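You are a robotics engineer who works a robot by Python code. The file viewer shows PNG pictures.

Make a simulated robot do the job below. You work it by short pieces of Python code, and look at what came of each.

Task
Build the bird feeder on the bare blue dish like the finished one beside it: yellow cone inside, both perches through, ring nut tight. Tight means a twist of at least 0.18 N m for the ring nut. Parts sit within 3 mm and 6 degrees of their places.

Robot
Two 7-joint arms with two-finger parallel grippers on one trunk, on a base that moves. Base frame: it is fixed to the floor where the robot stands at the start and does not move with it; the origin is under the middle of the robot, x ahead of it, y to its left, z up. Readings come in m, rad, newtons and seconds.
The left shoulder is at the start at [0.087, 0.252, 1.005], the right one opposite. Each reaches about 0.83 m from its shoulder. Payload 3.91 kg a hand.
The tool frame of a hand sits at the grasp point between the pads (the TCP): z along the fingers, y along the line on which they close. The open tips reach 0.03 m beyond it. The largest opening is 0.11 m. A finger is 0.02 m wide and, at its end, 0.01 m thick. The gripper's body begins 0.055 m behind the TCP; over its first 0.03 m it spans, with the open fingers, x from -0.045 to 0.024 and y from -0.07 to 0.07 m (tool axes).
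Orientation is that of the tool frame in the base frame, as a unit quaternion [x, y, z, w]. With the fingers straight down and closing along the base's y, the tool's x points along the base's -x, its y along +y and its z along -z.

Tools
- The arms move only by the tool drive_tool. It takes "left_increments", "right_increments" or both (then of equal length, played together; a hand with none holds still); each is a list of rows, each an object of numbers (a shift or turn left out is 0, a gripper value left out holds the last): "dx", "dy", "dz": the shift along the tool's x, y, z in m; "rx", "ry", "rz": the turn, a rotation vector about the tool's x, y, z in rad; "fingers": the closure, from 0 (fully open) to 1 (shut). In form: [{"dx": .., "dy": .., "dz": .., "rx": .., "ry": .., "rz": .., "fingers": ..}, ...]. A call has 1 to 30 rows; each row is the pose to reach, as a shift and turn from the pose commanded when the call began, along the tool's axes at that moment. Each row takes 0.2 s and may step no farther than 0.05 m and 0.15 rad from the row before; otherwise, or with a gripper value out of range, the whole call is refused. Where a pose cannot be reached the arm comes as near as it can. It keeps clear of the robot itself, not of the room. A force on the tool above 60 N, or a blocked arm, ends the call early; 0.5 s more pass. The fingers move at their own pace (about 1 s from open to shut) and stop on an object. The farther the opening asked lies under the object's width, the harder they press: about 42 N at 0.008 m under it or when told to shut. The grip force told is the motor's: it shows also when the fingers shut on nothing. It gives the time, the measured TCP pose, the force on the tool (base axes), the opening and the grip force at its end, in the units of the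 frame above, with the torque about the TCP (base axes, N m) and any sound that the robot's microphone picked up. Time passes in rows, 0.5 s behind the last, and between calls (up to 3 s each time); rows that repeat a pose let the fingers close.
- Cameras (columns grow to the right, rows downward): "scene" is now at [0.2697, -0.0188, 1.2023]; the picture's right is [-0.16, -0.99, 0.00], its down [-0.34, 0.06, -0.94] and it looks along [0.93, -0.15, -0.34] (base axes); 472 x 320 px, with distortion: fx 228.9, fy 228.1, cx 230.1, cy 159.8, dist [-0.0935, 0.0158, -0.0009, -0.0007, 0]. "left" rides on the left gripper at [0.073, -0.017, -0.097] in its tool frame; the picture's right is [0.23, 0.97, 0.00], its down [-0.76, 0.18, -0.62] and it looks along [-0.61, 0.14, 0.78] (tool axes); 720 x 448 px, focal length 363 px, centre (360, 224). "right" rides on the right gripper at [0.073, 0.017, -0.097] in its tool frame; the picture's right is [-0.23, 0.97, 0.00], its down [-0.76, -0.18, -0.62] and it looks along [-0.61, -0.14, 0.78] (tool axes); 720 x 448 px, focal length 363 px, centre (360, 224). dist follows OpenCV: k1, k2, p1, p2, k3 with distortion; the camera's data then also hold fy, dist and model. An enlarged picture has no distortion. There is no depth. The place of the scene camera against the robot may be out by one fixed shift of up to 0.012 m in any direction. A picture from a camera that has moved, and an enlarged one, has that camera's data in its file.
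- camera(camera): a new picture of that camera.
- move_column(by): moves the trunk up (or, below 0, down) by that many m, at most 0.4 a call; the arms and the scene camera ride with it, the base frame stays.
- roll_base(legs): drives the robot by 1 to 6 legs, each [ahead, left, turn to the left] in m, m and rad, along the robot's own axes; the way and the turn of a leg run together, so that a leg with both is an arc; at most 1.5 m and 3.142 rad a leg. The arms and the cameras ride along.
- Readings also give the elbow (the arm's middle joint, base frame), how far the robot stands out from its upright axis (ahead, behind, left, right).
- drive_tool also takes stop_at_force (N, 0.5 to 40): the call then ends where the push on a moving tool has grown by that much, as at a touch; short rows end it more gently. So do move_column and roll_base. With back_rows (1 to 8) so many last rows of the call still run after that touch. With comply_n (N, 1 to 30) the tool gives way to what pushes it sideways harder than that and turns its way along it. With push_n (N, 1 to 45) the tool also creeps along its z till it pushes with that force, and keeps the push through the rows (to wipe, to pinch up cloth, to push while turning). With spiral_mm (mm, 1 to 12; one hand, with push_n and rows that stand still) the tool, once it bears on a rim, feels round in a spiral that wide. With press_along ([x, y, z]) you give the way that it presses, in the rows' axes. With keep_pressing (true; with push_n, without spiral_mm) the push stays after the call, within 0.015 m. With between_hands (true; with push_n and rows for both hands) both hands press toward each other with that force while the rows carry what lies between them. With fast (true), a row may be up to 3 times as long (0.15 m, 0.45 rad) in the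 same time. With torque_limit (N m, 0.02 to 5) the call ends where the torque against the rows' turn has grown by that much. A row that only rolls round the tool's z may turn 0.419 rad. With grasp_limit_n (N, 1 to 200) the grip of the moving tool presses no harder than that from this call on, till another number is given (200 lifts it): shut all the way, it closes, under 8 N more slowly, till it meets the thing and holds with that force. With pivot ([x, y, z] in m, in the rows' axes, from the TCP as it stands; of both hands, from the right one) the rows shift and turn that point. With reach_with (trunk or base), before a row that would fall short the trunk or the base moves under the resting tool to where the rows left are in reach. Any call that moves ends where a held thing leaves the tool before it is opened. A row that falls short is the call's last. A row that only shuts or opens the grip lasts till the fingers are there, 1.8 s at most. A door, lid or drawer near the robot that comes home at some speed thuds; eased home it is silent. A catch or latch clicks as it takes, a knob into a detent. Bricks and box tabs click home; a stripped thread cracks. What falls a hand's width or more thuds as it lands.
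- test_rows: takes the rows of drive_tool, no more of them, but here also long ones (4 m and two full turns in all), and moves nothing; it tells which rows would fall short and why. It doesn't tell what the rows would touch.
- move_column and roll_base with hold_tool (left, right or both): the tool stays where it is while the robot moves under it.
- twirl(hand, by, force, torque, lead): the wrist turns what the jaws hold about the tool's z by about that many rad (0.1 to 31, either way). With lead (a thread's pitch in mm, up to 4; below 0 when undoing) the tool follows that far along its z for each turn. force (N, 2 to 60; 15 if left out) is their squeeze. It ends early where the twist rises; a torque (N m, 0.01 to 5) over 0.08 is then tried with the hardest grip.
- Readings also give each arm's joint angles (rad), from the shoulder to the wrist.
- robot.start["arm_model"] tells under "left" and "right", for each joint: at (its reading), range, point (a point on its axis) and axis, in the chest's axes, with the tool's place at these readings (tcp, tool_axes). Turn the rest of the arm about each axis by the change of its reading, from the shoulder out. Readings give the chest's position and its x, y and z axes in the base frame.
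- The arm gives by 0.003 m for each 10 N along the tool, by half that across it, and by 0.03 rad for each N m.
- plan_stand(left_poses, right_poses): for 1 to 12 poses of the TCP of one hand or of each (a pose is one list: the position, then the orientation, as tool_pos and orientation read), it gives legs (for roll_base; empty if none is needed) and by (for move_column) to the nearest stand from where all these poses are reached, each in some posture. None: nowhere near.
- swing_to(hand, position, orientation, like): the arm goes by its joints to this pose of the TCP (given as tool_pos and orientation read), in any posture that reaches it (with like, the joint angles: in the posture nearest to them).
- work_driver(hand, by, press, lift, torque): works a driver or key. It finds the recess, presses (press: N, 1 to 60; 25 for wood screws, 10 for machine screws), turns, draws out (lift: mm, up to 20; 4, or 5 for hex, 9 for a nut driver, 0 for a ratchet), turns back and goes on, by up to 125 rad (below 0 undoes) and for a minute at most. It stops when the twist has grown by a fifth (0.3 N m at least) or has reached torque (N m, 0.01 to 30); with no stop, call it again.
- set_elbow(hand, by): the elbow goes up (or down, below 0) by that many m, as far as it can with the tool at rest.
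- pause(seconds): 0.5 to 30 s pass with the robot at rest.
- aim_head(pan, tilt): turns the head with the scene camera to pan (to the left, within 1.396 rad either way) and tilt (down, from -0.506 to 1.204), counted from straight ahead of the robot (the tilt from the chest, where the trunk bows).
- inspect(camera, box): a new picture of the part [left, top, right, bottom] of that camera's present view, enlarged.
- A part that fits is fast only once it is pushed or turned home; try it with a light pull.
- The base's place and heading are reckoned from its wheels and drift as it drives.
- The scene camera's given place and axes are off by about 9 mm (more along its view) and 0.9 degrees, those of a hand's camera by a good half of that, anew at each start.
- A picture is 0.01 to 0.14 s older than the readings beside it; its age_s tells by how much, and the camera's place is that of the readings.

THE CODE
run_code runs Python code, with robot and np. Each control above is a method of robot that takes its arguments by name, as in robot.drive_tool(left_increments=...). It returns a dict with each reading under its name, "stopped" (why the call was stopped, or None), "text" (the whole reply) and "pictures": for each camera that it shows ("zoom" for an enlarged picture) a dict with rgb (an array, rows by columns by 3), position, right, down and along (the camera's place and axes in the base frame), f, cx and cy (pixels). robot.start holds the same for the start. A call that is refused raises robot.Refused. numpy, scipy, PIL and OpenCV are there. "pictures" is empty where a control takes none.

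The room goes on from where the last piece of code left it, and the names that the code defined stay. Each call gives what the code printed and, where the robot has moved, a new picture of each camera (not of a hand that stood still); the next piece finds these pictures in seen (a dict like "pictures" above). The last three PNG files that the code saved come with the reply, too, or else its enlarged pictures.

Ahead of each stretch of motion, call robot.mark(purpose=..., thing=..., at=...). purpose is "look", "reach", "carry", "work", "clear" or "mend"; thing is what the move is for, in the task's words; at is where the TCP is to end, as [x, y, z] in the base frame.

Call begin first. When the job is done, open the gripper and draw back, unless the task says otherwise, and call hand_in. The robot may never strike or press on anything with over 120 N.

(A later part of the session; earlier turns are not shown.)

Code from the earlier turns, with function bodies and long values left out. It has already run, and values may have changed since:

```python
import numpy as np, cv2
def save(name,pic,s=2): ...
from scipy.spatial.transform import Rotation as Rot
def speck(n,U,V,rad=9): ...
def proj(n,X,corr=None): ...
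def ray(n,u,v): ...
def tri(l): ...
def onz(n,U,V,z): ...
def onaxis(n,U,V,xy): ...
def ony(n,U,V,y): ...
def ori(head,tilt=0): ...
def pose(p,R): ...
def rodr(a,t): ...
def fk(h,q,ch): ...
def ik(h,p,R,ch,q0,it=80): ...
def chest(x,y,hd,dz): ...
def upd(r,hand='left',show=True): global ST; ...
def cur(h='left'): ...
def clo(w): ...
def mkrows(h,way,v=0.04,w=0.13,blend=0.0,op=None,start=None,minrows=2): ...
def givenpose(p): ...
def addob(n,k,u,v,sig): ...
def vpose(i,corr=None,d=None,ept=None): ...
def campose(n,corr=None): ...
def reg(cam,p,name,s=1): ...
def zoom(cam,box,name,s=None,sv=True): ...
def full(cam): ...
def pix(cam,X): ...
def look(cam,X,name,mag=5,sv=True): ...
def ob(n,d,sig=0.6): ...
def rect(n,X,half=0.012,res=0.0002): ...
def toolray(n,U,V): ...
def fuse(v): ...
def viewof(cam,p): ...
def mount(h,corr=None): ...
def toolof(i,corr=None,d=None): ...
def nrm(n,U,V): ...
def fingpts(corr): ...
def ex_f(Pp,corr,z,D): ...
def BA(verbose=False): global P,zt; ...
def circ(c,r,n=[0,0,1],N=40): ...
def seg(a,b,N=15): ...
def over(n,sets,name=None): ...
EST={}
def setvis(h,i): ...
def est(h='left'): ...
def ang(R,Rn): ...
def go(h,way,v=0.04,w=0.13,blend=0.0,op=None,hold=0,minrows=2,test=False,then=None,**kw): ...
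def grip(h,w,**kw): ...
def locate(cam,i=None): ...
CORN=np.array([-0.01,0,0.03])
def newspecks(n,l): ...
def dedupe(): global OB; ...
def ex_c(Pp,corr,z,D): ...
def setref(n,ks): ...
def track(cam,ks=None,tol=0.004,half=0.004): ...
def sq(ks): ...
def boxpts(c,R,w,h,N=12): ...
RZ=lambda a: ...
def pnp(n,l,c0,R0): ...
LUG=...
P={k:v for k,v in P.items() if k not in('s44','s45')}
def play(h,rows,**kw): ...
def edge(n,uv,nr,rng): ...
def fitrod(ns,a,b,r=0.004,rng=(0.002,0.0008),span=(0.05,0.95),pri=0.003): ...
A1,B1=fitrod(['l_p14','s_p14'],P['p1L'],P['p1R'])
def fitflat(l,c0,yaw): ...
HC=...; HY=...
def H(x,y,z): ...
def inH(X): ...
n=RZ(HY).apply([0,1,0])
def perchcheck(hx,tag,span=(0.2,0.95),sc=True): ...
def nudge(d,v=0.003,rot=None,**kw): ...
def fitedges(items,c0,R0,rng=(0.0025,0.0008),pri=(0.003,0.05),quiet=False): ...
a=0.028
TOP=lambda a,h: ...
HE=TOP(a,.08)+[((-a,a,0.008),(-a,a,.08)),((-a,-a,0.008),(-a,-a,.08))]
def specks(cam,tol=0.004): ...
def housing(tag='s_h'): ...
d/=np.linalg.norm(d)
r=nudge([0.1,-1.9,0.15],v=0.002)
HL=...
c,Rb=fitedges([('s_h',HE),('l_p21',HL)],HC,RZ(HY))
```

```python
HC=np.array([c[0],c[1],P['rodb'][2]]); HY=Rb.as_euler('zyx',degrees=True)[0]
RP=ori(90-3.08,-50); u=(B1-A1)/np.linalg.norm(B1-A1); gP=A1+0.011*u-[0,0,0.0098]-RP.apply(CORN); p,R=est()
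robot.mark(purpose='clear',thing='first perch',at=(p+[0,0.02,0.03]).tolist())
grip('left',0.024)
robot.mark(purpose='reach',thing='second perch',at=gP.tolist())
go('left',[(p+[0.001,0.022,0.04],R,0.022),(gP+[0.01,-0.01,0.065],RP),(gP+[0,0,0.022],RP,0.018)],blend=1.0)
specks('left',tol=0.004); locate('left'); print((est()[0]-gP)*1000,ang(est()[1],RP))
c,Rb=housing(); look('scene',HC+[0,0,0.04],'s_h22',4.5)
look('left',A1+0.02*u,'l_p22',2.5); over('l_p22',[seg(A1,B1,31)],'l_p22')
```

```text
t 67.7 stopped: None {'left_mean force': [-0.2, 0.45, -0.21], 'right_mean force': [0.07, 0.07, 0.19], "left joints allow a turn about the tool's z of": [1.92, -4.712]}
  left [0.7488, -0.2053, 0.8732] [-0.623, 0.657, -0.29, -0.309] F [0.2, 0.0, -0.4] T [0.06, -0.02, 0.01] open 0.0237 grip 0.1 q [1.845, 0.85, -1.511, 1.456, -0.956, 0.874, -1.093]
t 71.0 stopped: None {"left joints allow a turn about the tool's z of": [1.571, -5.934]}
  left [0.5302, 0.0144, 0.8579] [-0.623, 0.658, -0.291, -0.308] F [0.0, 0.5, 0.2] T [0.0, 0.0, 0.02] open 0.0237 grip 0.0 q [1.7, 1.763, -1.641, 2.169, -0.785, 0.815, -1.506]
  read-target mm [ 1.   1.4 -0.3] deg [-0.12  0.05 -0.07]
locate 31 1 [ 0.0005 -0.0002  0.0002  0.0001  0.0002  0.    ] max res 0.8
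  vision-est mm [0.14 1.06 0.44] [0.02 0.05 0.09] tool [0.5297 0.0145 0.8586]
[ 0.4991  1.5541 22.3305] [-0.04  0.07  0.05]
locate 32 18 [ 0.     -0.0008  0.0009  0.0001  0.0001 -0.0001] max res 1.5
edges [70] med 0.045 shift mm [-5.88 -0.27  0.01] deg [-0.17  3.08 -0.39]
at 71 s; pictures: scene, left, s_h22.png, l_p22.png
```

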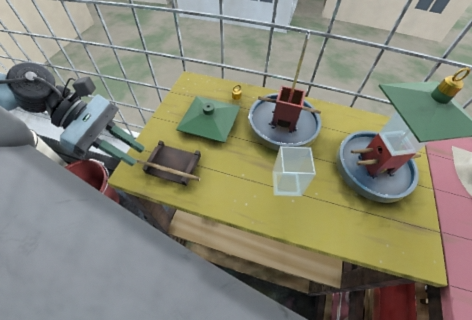

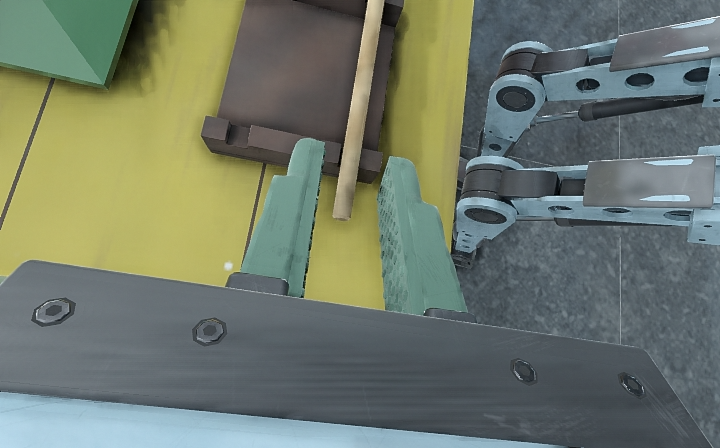

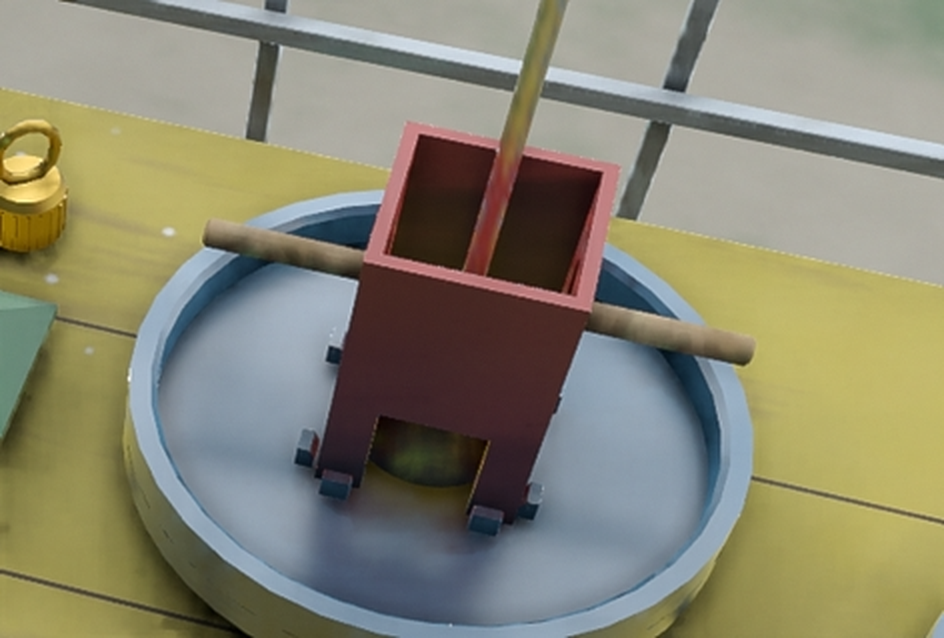

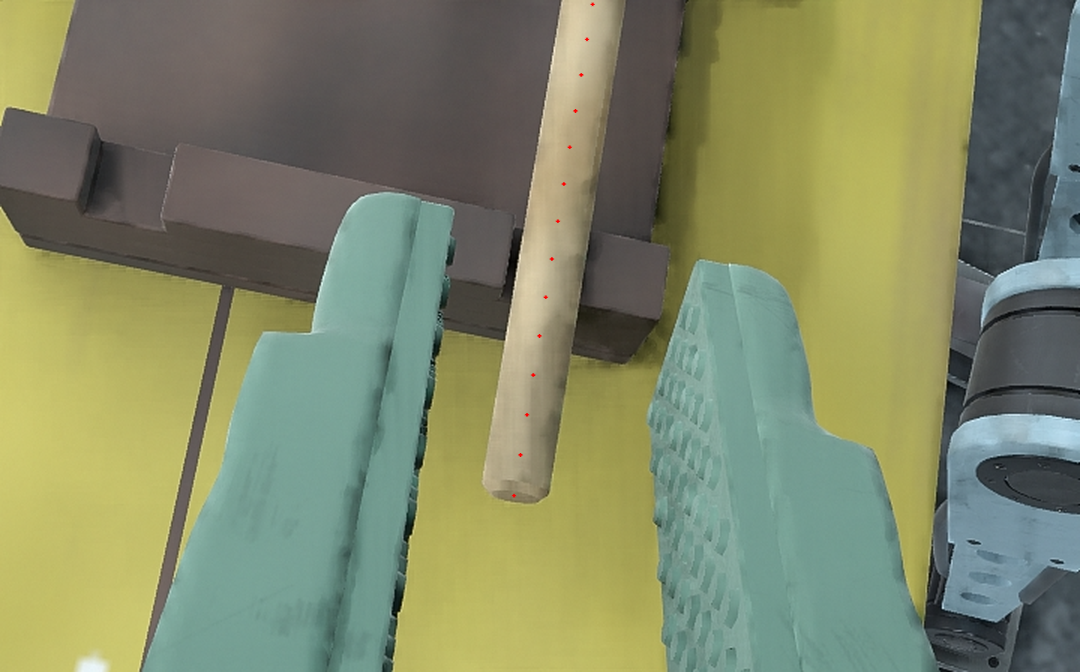

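```python
a=0.02808; HE=TOP(a,.08008)+[((-a,a,0.008),(-a,a,.08)),((-a,-a,0.008),(-a,-a,.08))]; a=0.028
def housing(tag='s_h',rng=(0.0014,0.0006)):
    specks('scene',tol=0.004); dedupe(); locate('scene')
    look('scene',HC+[0,0,0.04],tag,6,sv=False); return fitedges([(tag,HE)],HC,RZ(HY),rng=rng,pri=([0.003,0.003,0.00005],0.03))
c,Rb=housing(); over('s_h',[boxpts(HC,RZ(HY),0.056,0.08),LUG])
go('left',[(gP+[-0.0003,0,0],RP)],v=0.01,op=0.02)
grip('left',0.0)
specks('left',tol=0.004); locate('left'); print((est()[0]-gP)*1000,ang(est()[1],RP))
specks('scene',tol=0.004); dedupe(); locate('scene')
zoom('left',[200,0,560,224],'l_p23'); look('scene',(A1+B1)/2,'s_p23',5)
A1,B1=fitrod(['l_p23','s_p23'],A1,B1,span=(0.2,0.97))
```

```text
locate 32 18 [ 0.     -0.0008  0.0009  0.0002  0.0001 -0.0002] max res 1.5
edges [71] med 0.039 shift mm [-0.04 -0.18 -0.  ] deg [-0.02  0.04 -0.09]
t 72.3 stopped: None {"left joints allow a turn about the tool's z of": [1.396, -4.712]}
  left [0.5282, 0.0125, 0.8361] [-0.624, 0.657, -0.291, -0.307] F [0.1, 0.8, 0.1] T [-0.02, 0.0, -0.02] open 0.0196 grip 0.1 q [1.667, 1.731, -1.682, 2.149, -0.778, 0.763, -1.564]
  read-target mm [-0.7 -0.5 -0.1] deg [-0.05  0.05  0.11]
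t 73.4 stopped: None {'left_mean force': [0.76, 0.02, 0.2], 'right_mean force': [-0.11, 0.11, 0.05], "left joints allow a turn about the tool's z of": [1.396, -4.712]}
  left [0.5294, 0.0131, 0.8359] [-0.625, 0.656, -0.294, -0.306] F [3.1, -0.1, 0.3] T [0.03, -0.06, 0.05] open 0.0068 grip 32.6 q [1.667, 1.731, -1.682, 2.149, -0.78, 0.756, -1.562]
locate 33 1 [ 0.0004 -0.0002  0.0002  0.0001  0.0002  0.    ] max res 0.6
  vision-est mm [ 0.09  0.37 -0.34] [-0.11 -0.18  0.32] tool [0.5287 0.0132 0.8358]
[-0.4466  0.2066 -0.381 ] [-0.14 -0.16  0.37]
locate 32 19 [ 0.0001 -0.0009  0.001   0.0001  0.0001 -0.0001] max res 1.7
fitrod {'l_p23': 45, 's_p23': 80} r 0.00406 med res mm 0.018 [0.5285 0.0075 0.8194] [ 0.5223 -0.1425  0.8192] yaw -2.37 pitch -0.1
at 73 s; pictures: scene, left, s_h_o.png, l_p23.png, s_p23.png
```

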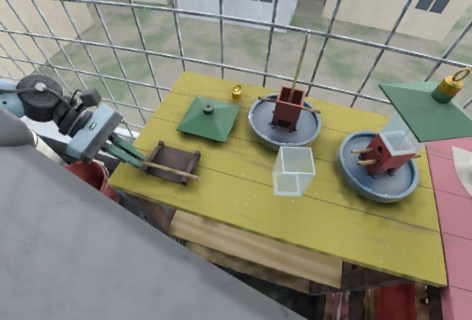

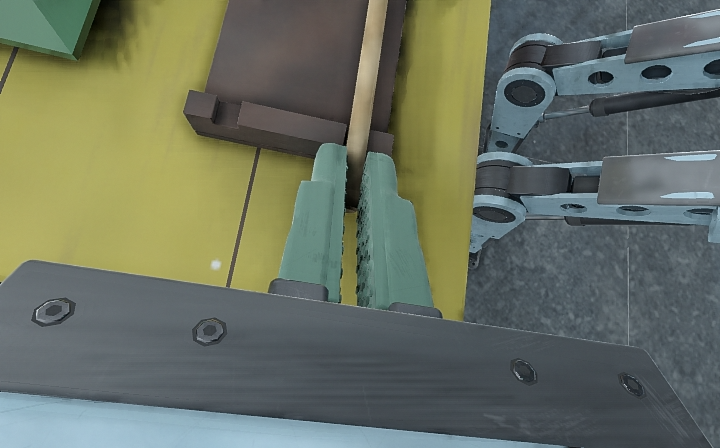

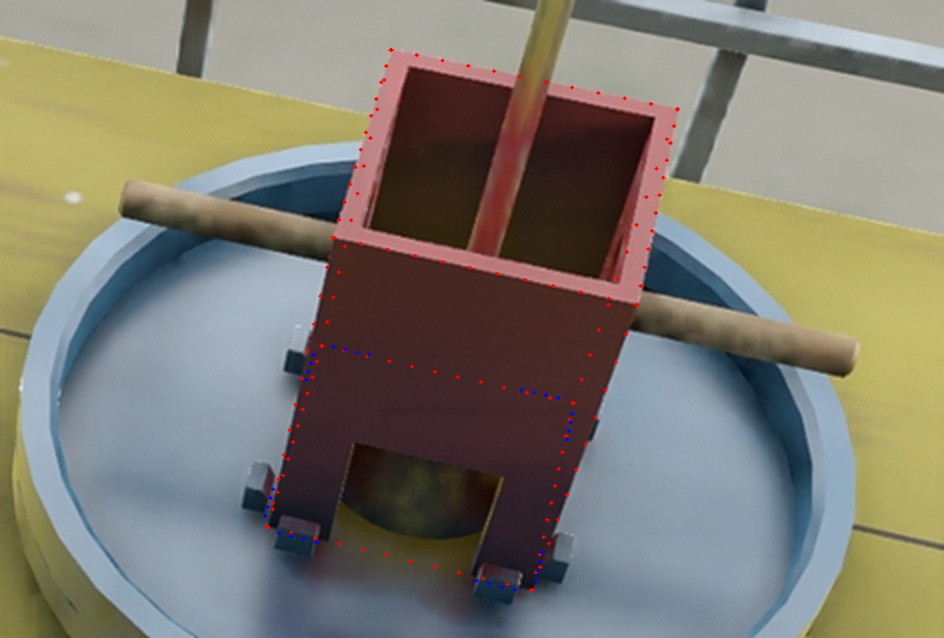

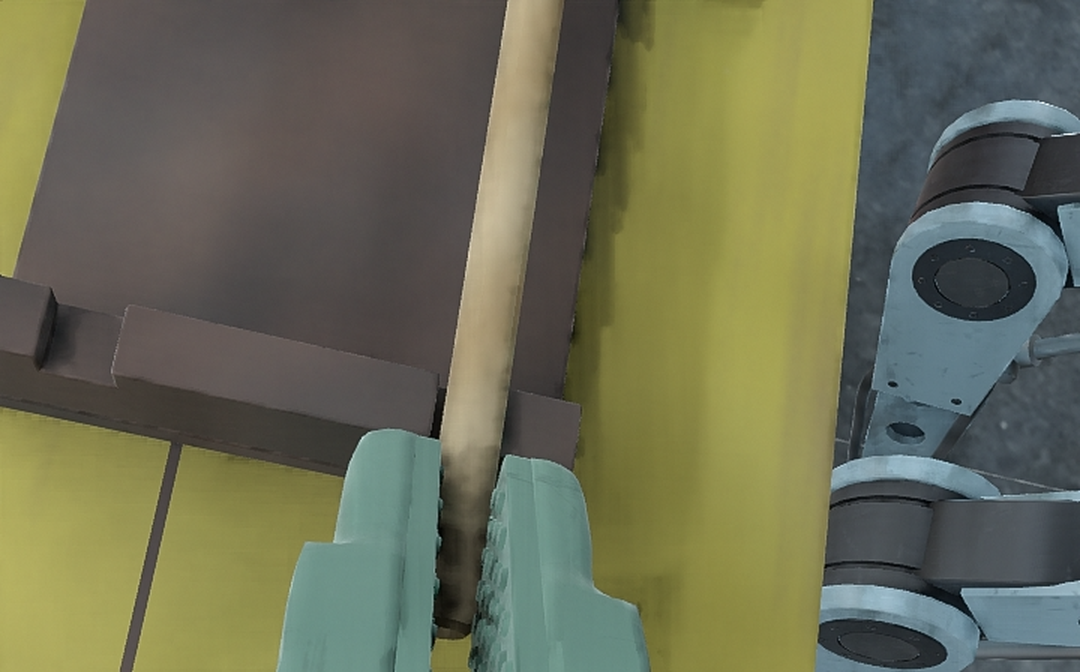

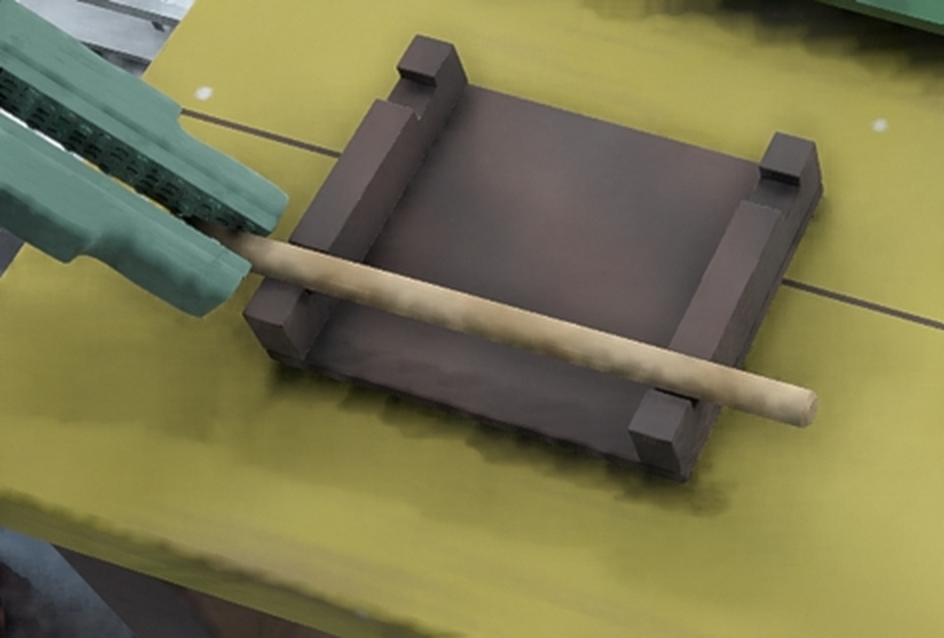

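```python
HC=np.array([c[0],c[1],P['rodb'][2]]); HY=Rb.as_euler('zyx',degrees=True)[0]; n=RZ(HY).apply([0,1,0]); print(HC,HY)
p,R=est(); pA=R.inv().apply(A1-p); pB=R.inv().apply(B1-p); print(pA,pB)
R=Rot.from_rotvec(np.radians([-0.04,0.06,0.08]))*RP; EST['left']=(p,R)
d=R.apply(pB-pA); yw=np.degrees(np.arctan2(d[0],-d[1])); R2=RZ(HY-yw)*R; print(yw)
tI=H(-0.0145,0.028+0.009,0.0435)-R2.apply(pB)
robot.mark(purpose='carry',thing='second perch',at=(H(-0.014,-0.075,0.042)-R2.apply(pB)).tolist())
go('left',[(p+[0,0,0.02],R,0.015),(p+[0.015,0,0.065],R,0.03),(tI+0.025*n+[-0.004,0,0.028],R2),(tI+0.008*n+[0,0,0.005],R2,0.013),(tI,R2,0.006)],blend=0.8,hold=1)
A,B=perchcheck(-0.014,'p24')
```

```text
[ 0.7312 -0.2888  0.8132] -3.2435979078479913
[-0.0089  0.      0.0149] [ 0.0871 -0.0009  0.1303]
-2.658346761189483
t 76.7 stopped: None {"left joints allow a turn about the tool's z of": [1.745, -4.712]}
  left [0.7253, -0.0972, 0.8741] [-0.623, 0.658, -0.292, -0.306] F [0.0, -0.3, -0.5] T [-0.02, 0.0, -0.01] open 0.0067 grip 32.9 q [1.817, 1.119, -1.503, 1.569, -0.859, 0.958, -1.262]
  read-target mm [-2.4 -1.7  0.5] deg [-0.01 -0.23  0.54]
locate 34 10 [-0.0006 -0.0001 -0.0001 -0.0004  0.0011  0.0017] max res 1.7
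  vision-est mm [-0.65 -1.   -0.04] [ 0.1  -0.02 -0.01] tool [ 0.7262 -0.0971  0.8737]
locate 7 23 [-0.0001 -0.0004  0.001   0.0008  0.0002 -0.0004] max res 1.7
by hand: tail [ -1.8448 185.4291   2.1338] tip [-1.1655 35.3589  1.383 ]
fitrod {'l_p24': 46, 's_p24': 80} r 0.00404 med res mm 0.022 [ 0.7259 -0.1028  0.8574] [ 0.7175 -0.2526  0.8569] yaw -3.24 pitch -0.19
fit: tail [ -1.7845 185.4287   2.2483] tip [-1.7652 35.3577  1.7525]
at 77 s; pictures: scene, left, l_p24.png, s_p24.png
```

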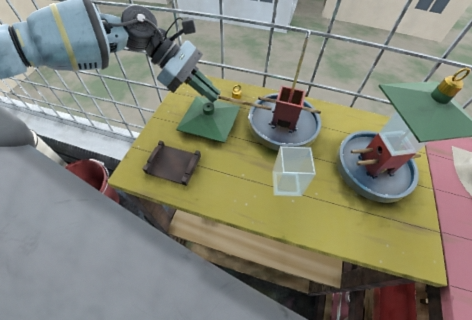

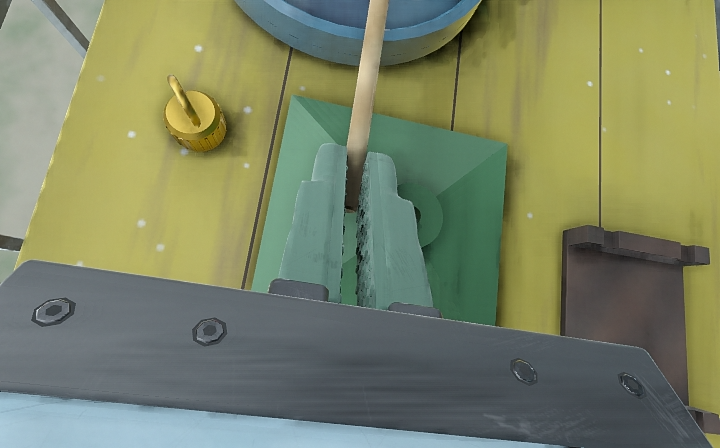

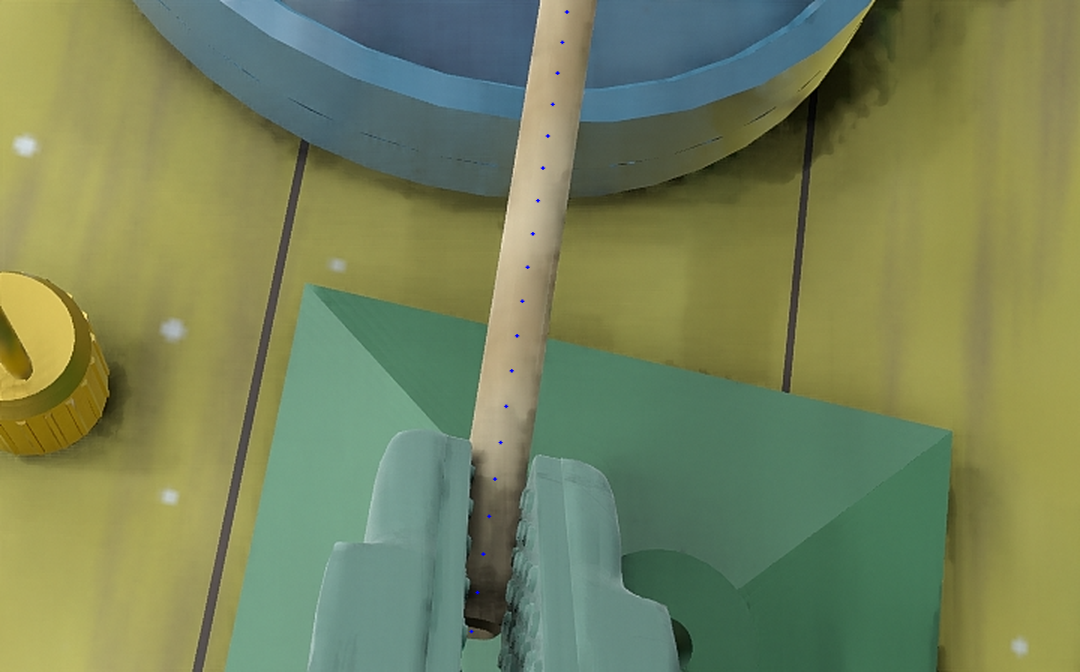

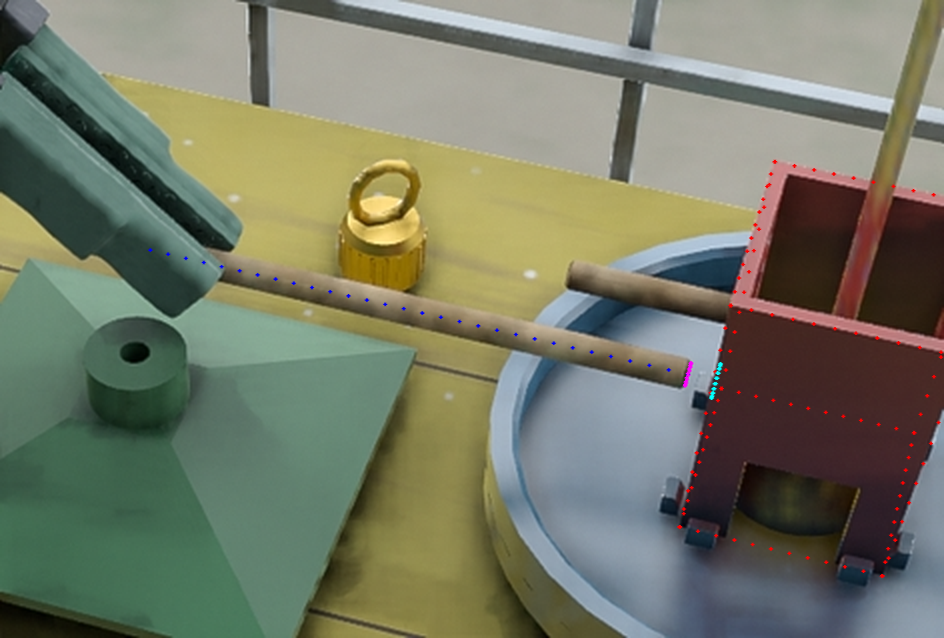

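```python
p,R=est(); pA=R.inv().apply(A-p); pB=R.inv().apply(B-p)
look('left',P['knob'],'l_roof24',1.5,sv=False)
nudge([1.8,-5.0,-1.7],v=0.002)
A,B=perchcheck(-0.014,'p25')
```

```text
t 77.9 stopped: None {"left joints allow a turn about the tool's z of": [1.745, -4.712]}
  left [0.7287, -0.103, 0.8735] [-0.619, 0.663, -0.289, -0.307] F [-0.2, -0.3, 0.7] T [-0.03, -0.02, 0.01] open 0.0067 grip 32.5 q [1.815, 1.101, -1.501, 1.557, -0.86, 0.963, -1.264]
  read-target mm [ 0.9 -0.8  1.5] deg [ 0.08 -0.11 -0.52]
locate 35 10 [-0.0007  0.0009  0.0005  0.0003  0.0007 -0.0001] max res 1.4
  vision-est mm [0.59 0.3  0.25] [ 0.01  0.06 -0.22] tool [ 0.7287 -0.1022  0.8728]
locate 7 23 [ 0.     -0.0005  0.0011  0.0008  0.0001 -0.0005] max res 1.8
by hand: tail [  0.8815 180.5114   1.3132] tip [-0.3687 30.4461  0.6801]
fitrod {'l_p25': 46, 's_p25': 80} r 0.00404 med res mm 0.03 [ 0.7283 -0.1078  0.8565] [ 0.7185 -0.2576  0.856 ] yaw -3.74 pitch -0.2
fit: tail [  0.8825 180.5112   1.3735] tip [-0.4184 30.446   0.8396]
at 78 s; pictures: scene, left, l_p25.png, s_p25.png
```

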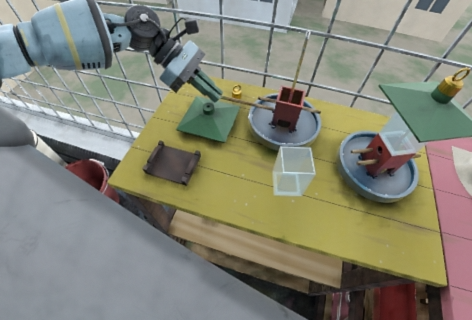

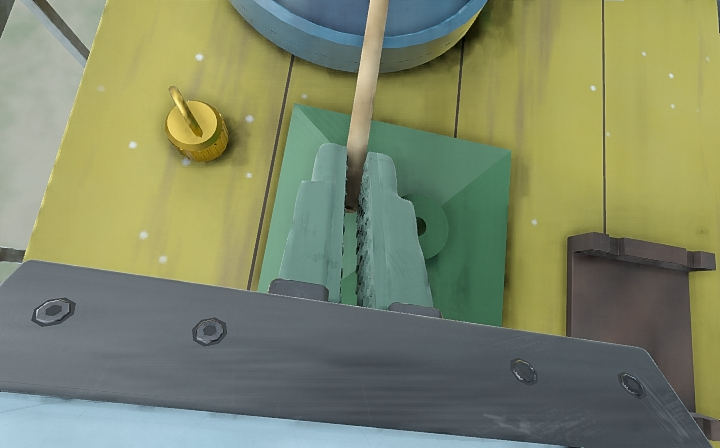

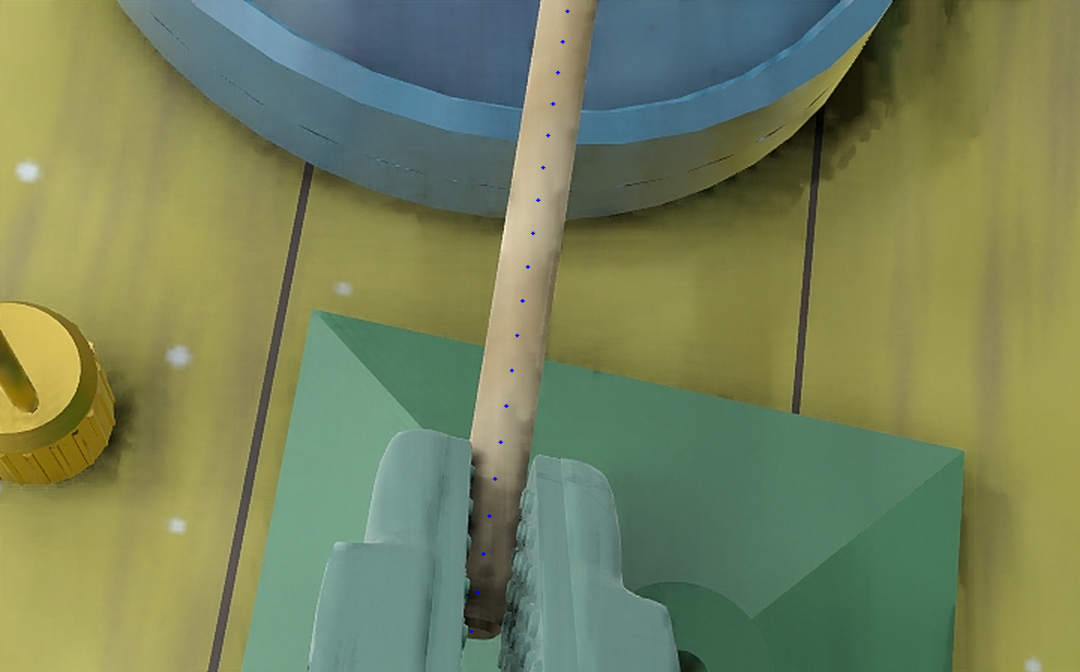

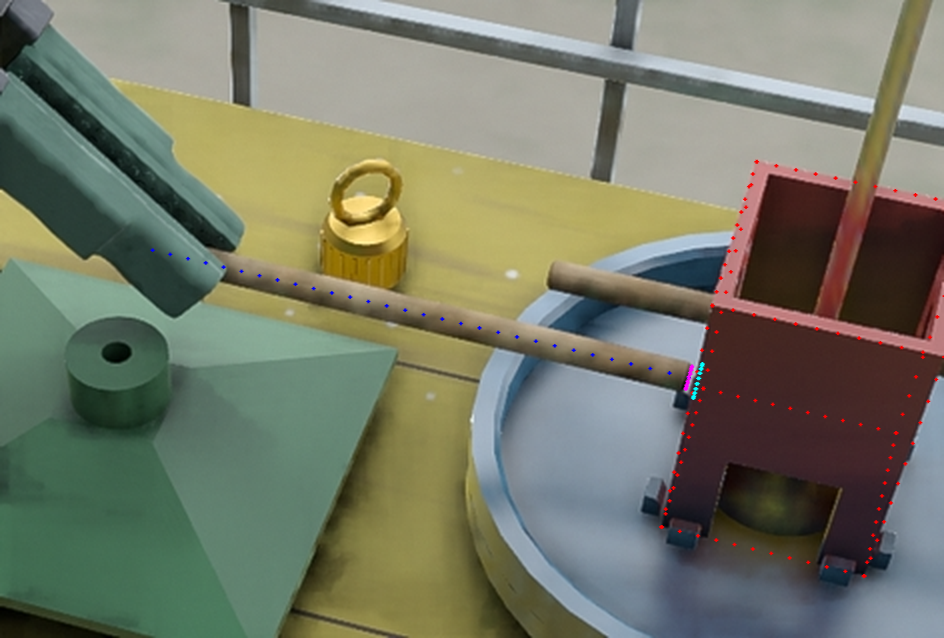

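```python
p,R=est(); Rh=RZ(HY)
r=go('left',[(p+Rh.apply([0.0001,-0.001,-0.001]),R,0.001),(p+Rh.apply([0.0001,-0.008,-0.001]),R,0.0025)],stop_at_force=4)
c,Rb=housing()
A,B=perchcheck(-0.014,'p26',span=(0.2,0.9))
```

```text
t 79.6 stopped: stopped in row 6 (left hand): the force on the tool changed by as much as was asked; the commanded pose now lies on the row's line, as far along as the tool got {"left joints allow a turn about the tool's z of": [1.745, -4.712], 'stopped in row 6 (left hand)': "the force on the tool changed by as much as was asked; the commanded pose now lies on the row's line, as far along as the tool got"}
  left [0.7267, -0.1076, 0.8719] [-0.619, 0.662, -0.289, -0.307] F [0.7, -0.6, -0.9] T [0.02, -0.01, 0.03] open 0.0067 grip 32.9 q [1.812, 1.094, -1.499, 1.56, -0.867, 0.955, -1.253]
  read-target mm [-1.6  2.6  0.1] deg [-0.01 -0.08  0.03]
locate 32 19 [ 0.0004 -0.0009  0.0008  0.0001 -0.0001 -0.0002] max res 1.5
edges [71] med 0.051 shift mm [ 0.66 -0.43  0.03] deg [ 1.01 -0.09 -0.25]
locate 36 10 [-0.0011 -0.0004  0.0001  0.0016  0.0011 -0.0001] max res 1.8
  vision-est mm [ 1.29  0.48 -0.16] [-0.04  0.09 -0.02] tool [ 0.728  -0.1071  0.8717]
locate 32 19 [ 0.0003 -0.0009  0.0008  0.0001 -0.0001 -0.0002] max res 1.4
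by hand: tail [  0.4867 175.5203   0.2727] tip [-0.7145 25.454  -0.2232]
fitrod {'l_p26': 48, 's_p26': 80} r 0.00404 med res mm 0.031 [ 0.7276 -0.1128  0.8551] [ 0.7176 -0.2625  0.8573] yaw -3.83 pitch 0.83
fit: tail [  0.4823 175.5156  -0.0493] tip [-1.05   25.4917  2.1211]
at 80 s; pictures: scene, left, l_p26.png, s_p26.png
```

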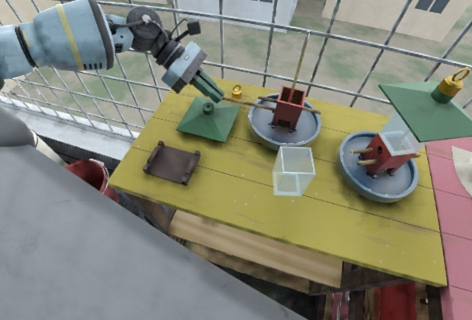

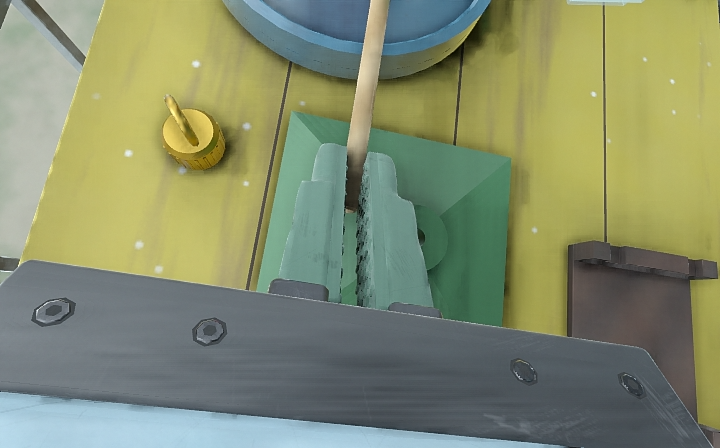

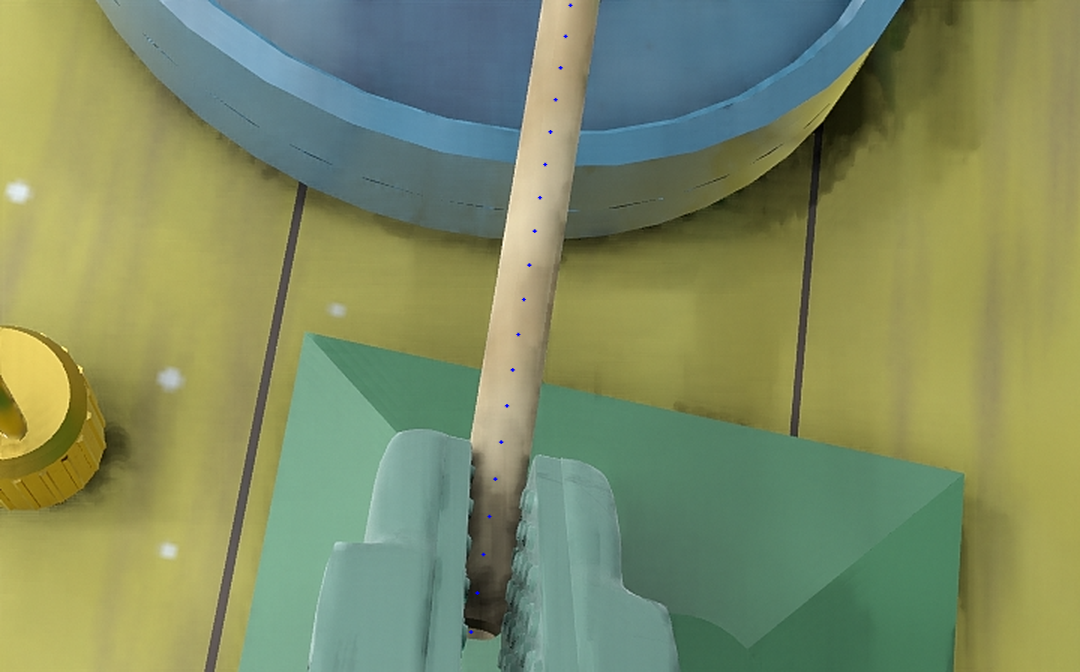

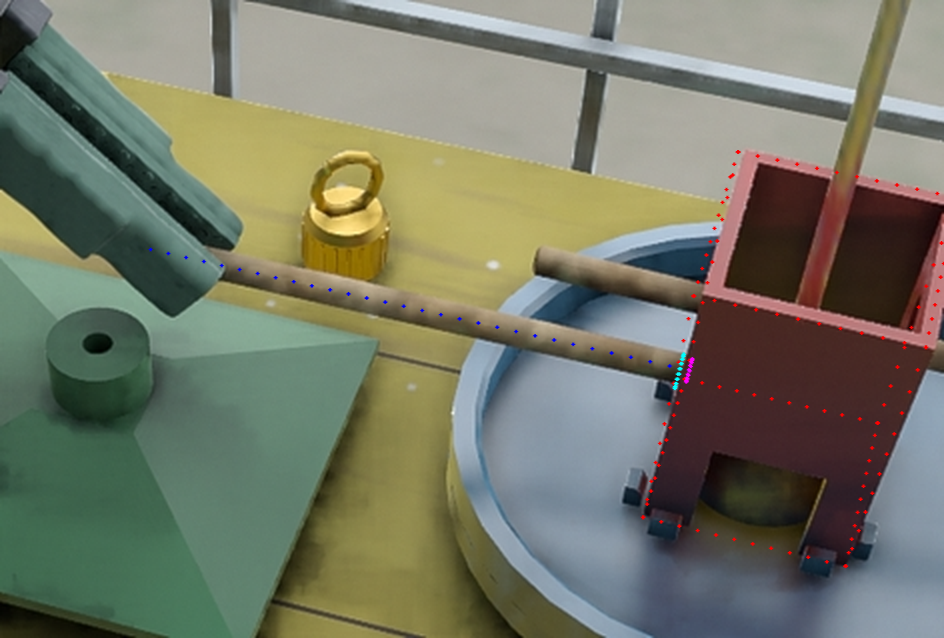

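```python
for k,q in [('gFR',(305,333)),('gNR',(964,473))]: print(k,(onz('l_p26',*q,P[k][2])-P[k])*1000)
for k,q in [('gFR',(305,283)),('gNR',(952,431))]: print(k,(onz('l_p24',*q,P[k][2])-P[k])*1000)
print('knob',(onz('s_p26',97,343,P['knob'][2])-P['knob'])*1000,(onz('s_p25',117,352,P['knob'][2])-P['knob'])*1000,(onz('s_p24',135,352,P['knob'][2])-P['knob'])*1000)
p,R=est(); print('corner',p+R.apply([-0.01,0.014,0.03]),P['knob'])
```

```text
gFR [-0.1142 -0.0671  0.    ]
gNR [-1.1151 -0.3549  0.    ]
gFR [-0.0368 -0.2599  0.    ]
gNR [-1.0498 -0.2805  0.    ]
knob [0.1397 0.4756 0.    ] [0.4055 0.229  0.    ] [0.4055 0.229  0.    ]
corner [ 0.713  -0.1227  0.8448] [ 0.6973 -0.1069  0.8469]
at 80 s; pictures: none, as the robot has not moved
```

```python
robot.mark(purpose='mend',thing='second perch',at=(est()[0]+0.0045*n).tolist())
nudge([0,4.5,0],v=0.002)
c,Rb=housing()
p,R=est(); pB=pB+R.inv().apply([0,0,0.0015])
A,B=perchcheck(-0.014,'p27',span=(0.2,0.97))
look('scene',B,'s_tip27',9); over('s_tip27',[circ(B,0.003,n,16),circ(c+Rb.apply([-0.014,0.028,0.042]),0.0045,n,20),boxpts(c,Rb,0.056,0.08)],'s_tip27')
```

```text
t 80.7 stopped: None {"left joints allow a turn about the tool's z of": [1.745, -4.712]}
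  left [0.7281, -0.1015, 0.8721] [-0.62, 0.662, -0.29, -0.307] F [0.0, 0.1, -1.4] T [-0.01, 0.01, 0.0] open 0.0067 grip 32.5 q [1.81, 1.101, -1.494, 1.555, -0.862, 0.963, -1.265]
  read-target mm [-0.1  1.1  0.4] deg [ 0.   -0.12  0.13]
locate 7 23 [-0.0001 -0.0005  0.001   0.0007  0.0003 -0.0003] max res 1.6
edges [71] med 0.028 shift mm [-0.23  0.39  0.  ] deg [-0.03  0.01  0.19]
locate 37 10 [-0.0002 -0.0003 -0.0002 -0.0004 -0.0001  0.0007] max res 0.7
  vision-est mm [0.25 0.79 0.04] [ 0.05 -0.01 -0.04] tool [ 0.7284 -0.1014  0.8719]
locate 7 23 [-0.0001 -0.0005  0.001   0.0007  0.0003 -0.0003] max res 1.6
by hand: tail [  0.6388 181.2316   0.435 ] tip [-0.4939 31.164   1.2897]
fitrod {'l_p27': 44, 's_p27': 80} r 0.00404 med res mm 0.025 [ 0.7281 -0.1071  0.8556] [ 0.7183 -0.2568  0.8573] yaw -3.77 pitch 0.67
fit: tail [  0.6464 181.2316   0.4469] tip [-0.7326 31.1767  2.1912]
at 81 s; pictures: scene, left, l_p27.png, s_p27.png, s_tip27.png
```

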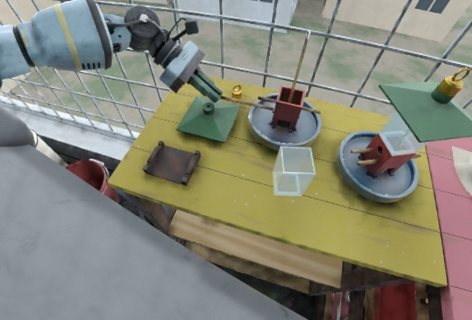

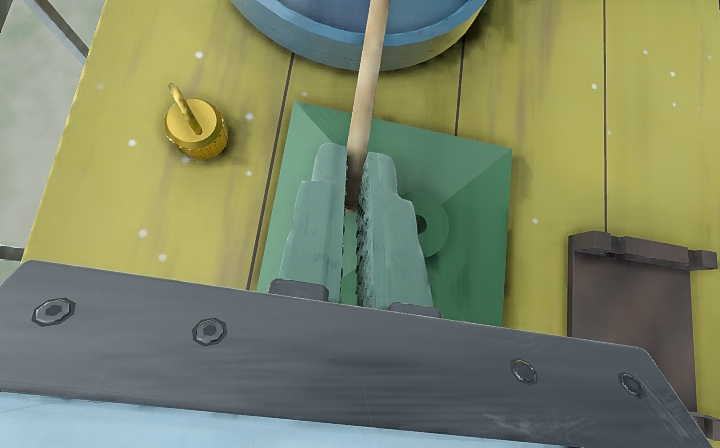

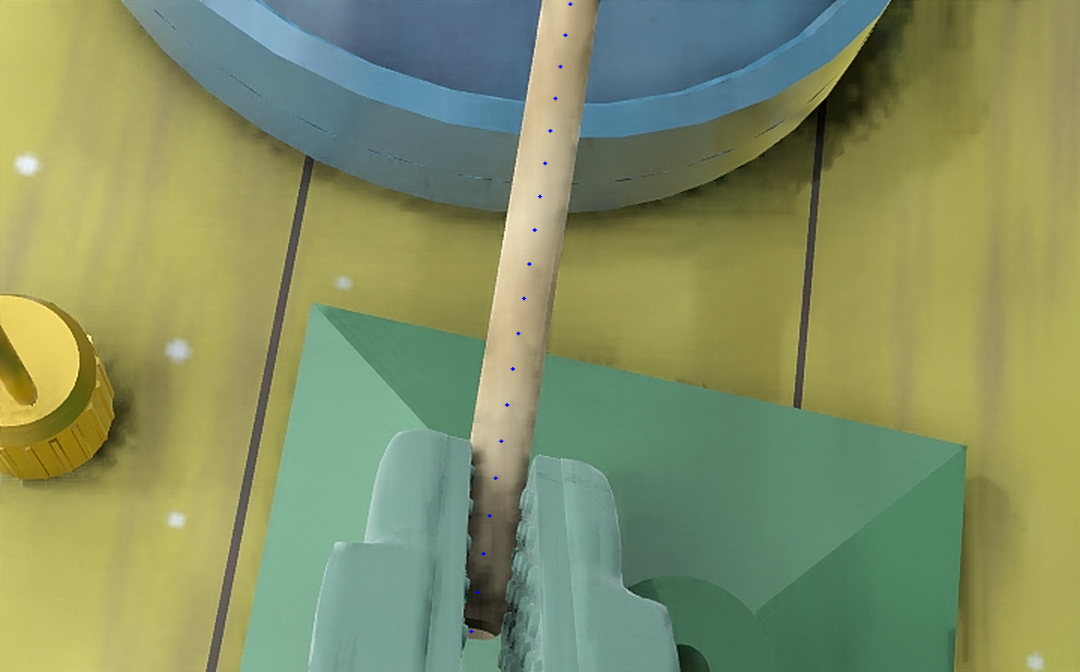

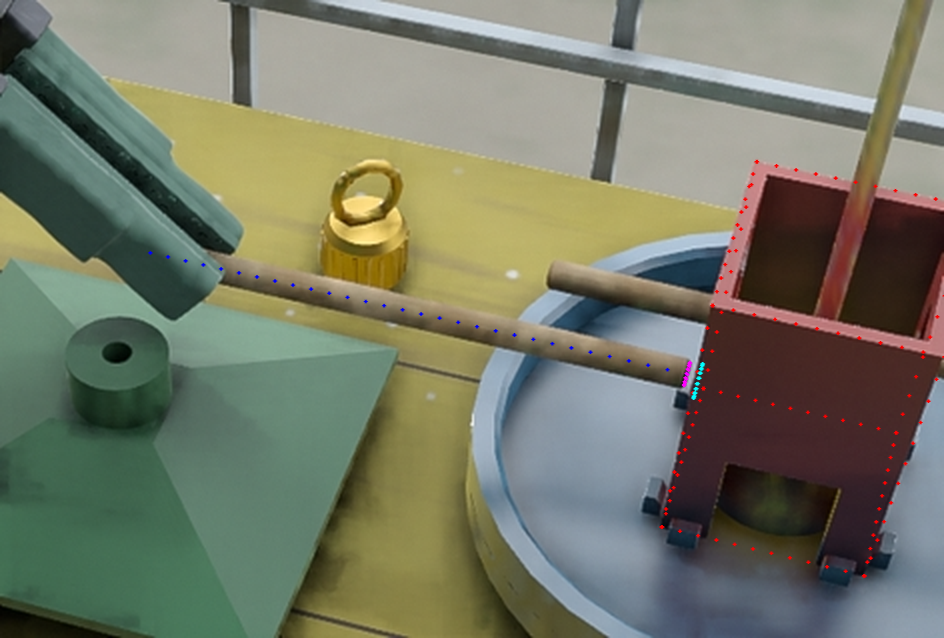

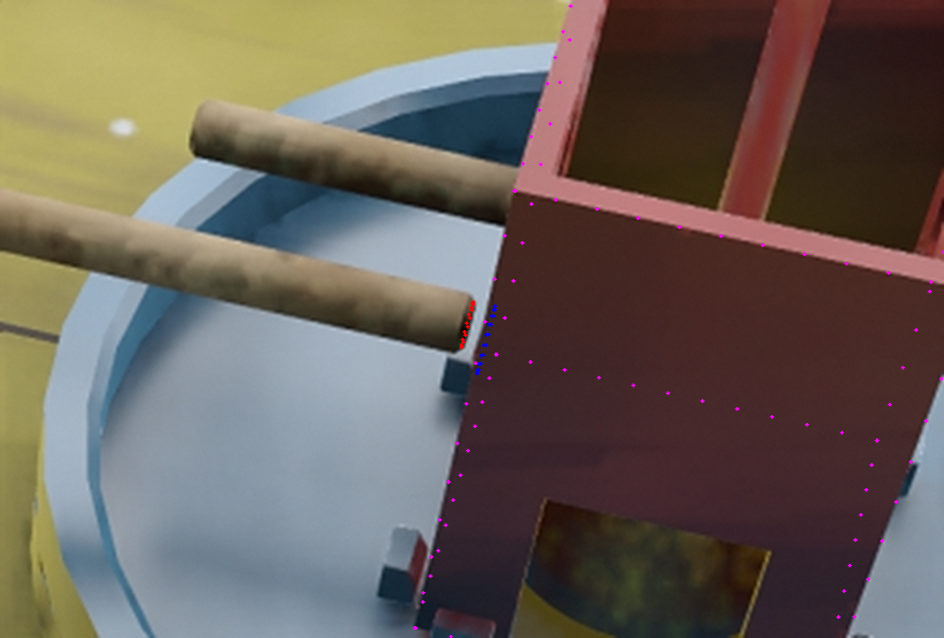

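```python
def setH(c,Rb):
    global HC,HY,n
    HC=np.array([c[0],c[1],P['rodb'][2]]); HY=Rb.as_euler('zyx',degrees=True)[0]; n=RZ(HY).apply([0,1,0]); print('H',HC,HY)
setH(c,Rb)
def aimperch(A,B,hx,y,rotgain=1.0,dz=0.0,**kw):
    global pA,pB
    p,R=est(); pA=R.inv().apply(A-p); pB=R.inv().apply(B-p); d=(B-A)/np.linalg.norm(B-A)
    R2=Rot.from_rotvec(rotgain*np.cross(d,-n))*R
    return go('left',[(H(hx,y,0.042+dz)-R2.apply(pB),R2)],**kw)
robot.mark(purpose='carry',thing='second perch',at=(H(-0.014,-0.075,0.042)-est()[1].apply(pB)).tolist())
aimperch(A,B,-0.014,0.0300,rotgain=0.85,v=0.001,minrows=3)
A,B=perchcheck(-0.014,'p28',span=(0.2,0.97))
```

```text
H [ 0.731  -0.2884  0.8132] -3.0499422503557514
t 81.6 stopped: None {"left joints allow a turn about the tool's z of": [1.745, -4.712]}
  left [0.7275, -0.1026, 0.8709] [-0.623, 0.661, -0.287, -0.305] F [0.4, -0.2, 0.1] T [0.01, 0.01, 0.02] open 0.0067 grip 32.5 q [1.812, 1.103, -1.499, 1.564, -0.874, 0.956, -1.246]
  read-target mm [ 0.4 -0.2 -0.4] deg [-0.17  0.17 -0.25]
locate 38 10 [-0.0004 -0.0007  0.0004  0.0006 -0.0001 -0.0001] max res 1.1
  vision-est mm [ 0.41  0.53 -0.3 ] [-0.06  0.12 -0.03] tool [ 0.7276 -0.1019  0.8708]
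locate 7 23 [-0.0001 -0.0005  0.001   0.0008  0.0003 -0.0004] max res 1.7
by hand: tail [  0.7338 180.5018  -0.6673] tip [ 0.0395 30.4335  0.003 ]
fitrod {'l_p28': 44, 's_p28': 80} r 0.00403 med res mm 0.027 [ 0.7273 -0.1075  0.8542] [ 0.7186 -0.2573  0.8551] yaw -3.31 pitch 0.35
fit: tail [  0.7178 180.5001  -0.9476] tip [ 0.0278 30.4334 -0.0213]
at 82 s; pictures: scene, l_p28.png, s_p28.png
```

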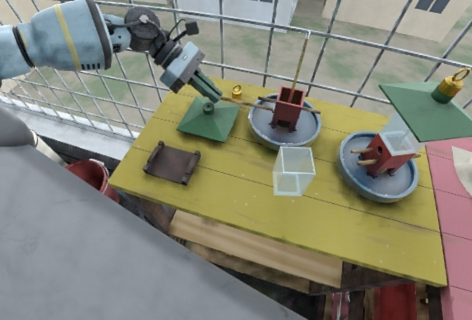

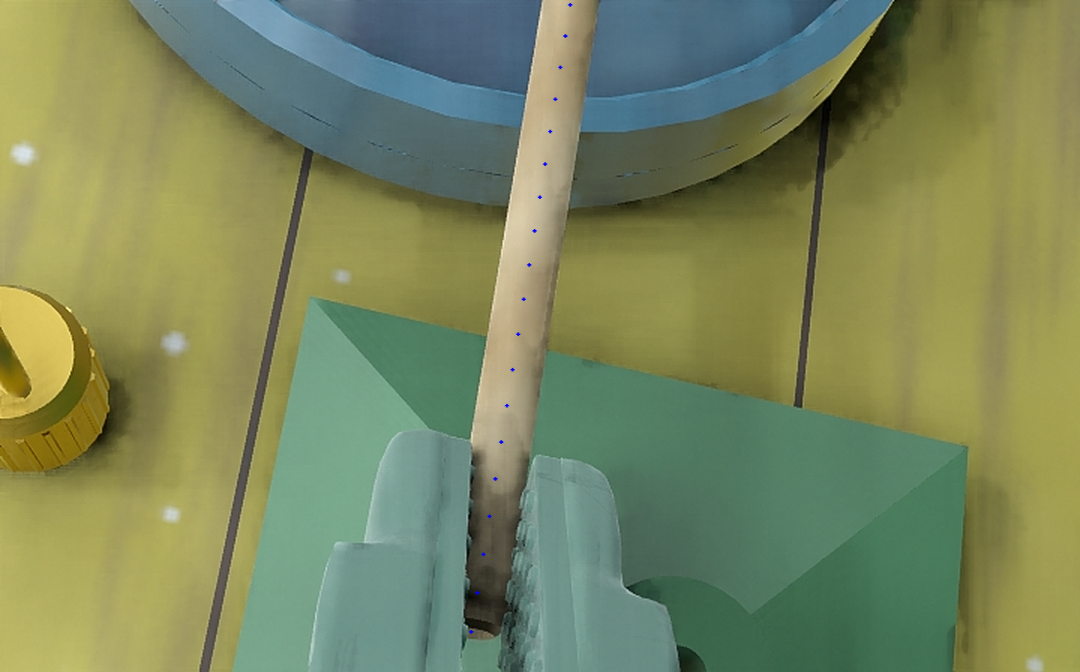

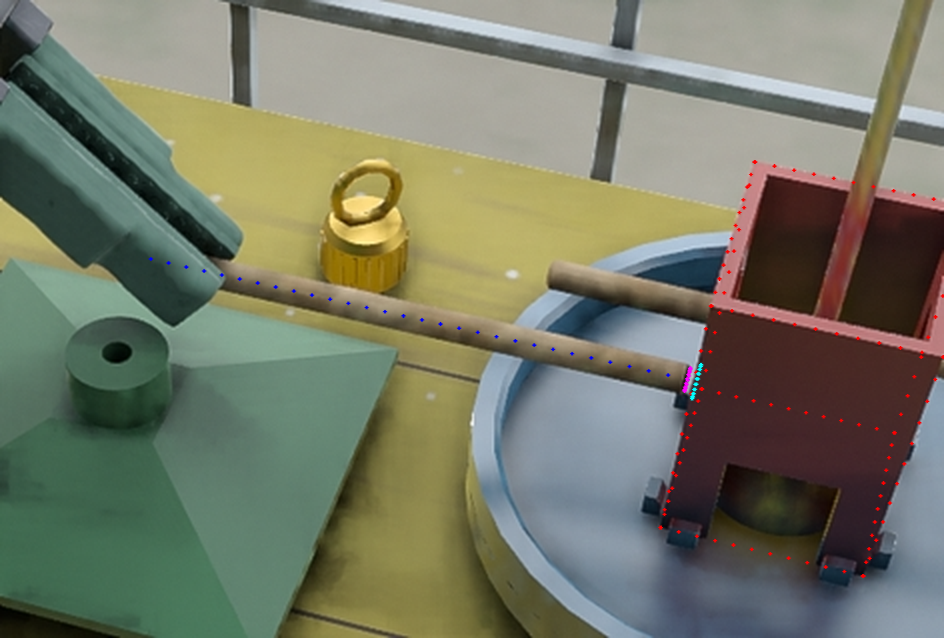

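```python
p,R=est(); pA=R.inv().apply(A-p); pB=R.inv().apply(B-p)
r=nudge([0.35,-7.5,0.1],v=0.0025,stop_at_force=4); c,Rb=housing()
A,B=perchcheck(-0.014,'p29',span=(0.2,0.9))
```

```text
t 83.0 stopped: None {"left joints allow a turn about the tool's z of": [1.92, -4.712]}
  left [0.7268, -0.1087, 0.8719] [-0.623, 0.661, -0.287, -0.304] F [-0.1, -0.2, 0.3] T [0.02, 0.01, -0.01] open 0.0067 grip 32.5 q [1.815, 1.091, -1.499, 1.569, -0.885, 0.946, -1.229]
  read-target mm [-0.8  0.7  1. ] deg [ 0.04 -0.1  -0.06]
locate 32 19 [-0.0001 -0.001   0.0008 -0.0001  0.0003 -0.    ] max res 1.7
edges [70] med 0.036 shift mm [-0.17 -0.5  -0.01] deg [-0.07  0.07 -0.1 ]
locate 39 10 [-0.0002 -0.0004  0.0002  0.0002  0.0017  0.0007] max res 1.7
  vision-est mm [ 0.31 -0.25  0.35] [0.04 0.02 0.01] tool [ 0.7276 -0.1094  0.8716]
locate 32 19 [-0.     -0.001   0.0008 -0.0001  0.0002 -0.    ] max res 1.7
by hand: tail [  1.1054 173.0249  -0.168 ] tip [ 0.3571 22.9575  0.5961]
fitrod {'l_p29': 48, 's_p29': 80} r 0.00404 med res mm 0.024 [ 0.7273 -0.115   0.8551] [ 0.7186 -0.2648  0.8557] yaw -3.35 pitch 0.21
fit: tail [  1.135  173.0252  -0.0183] tip [ 0.3438 22.9574  0.537 ]
at 83 s; pictures: scene, left, l_p29.png, s_p29.png
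```

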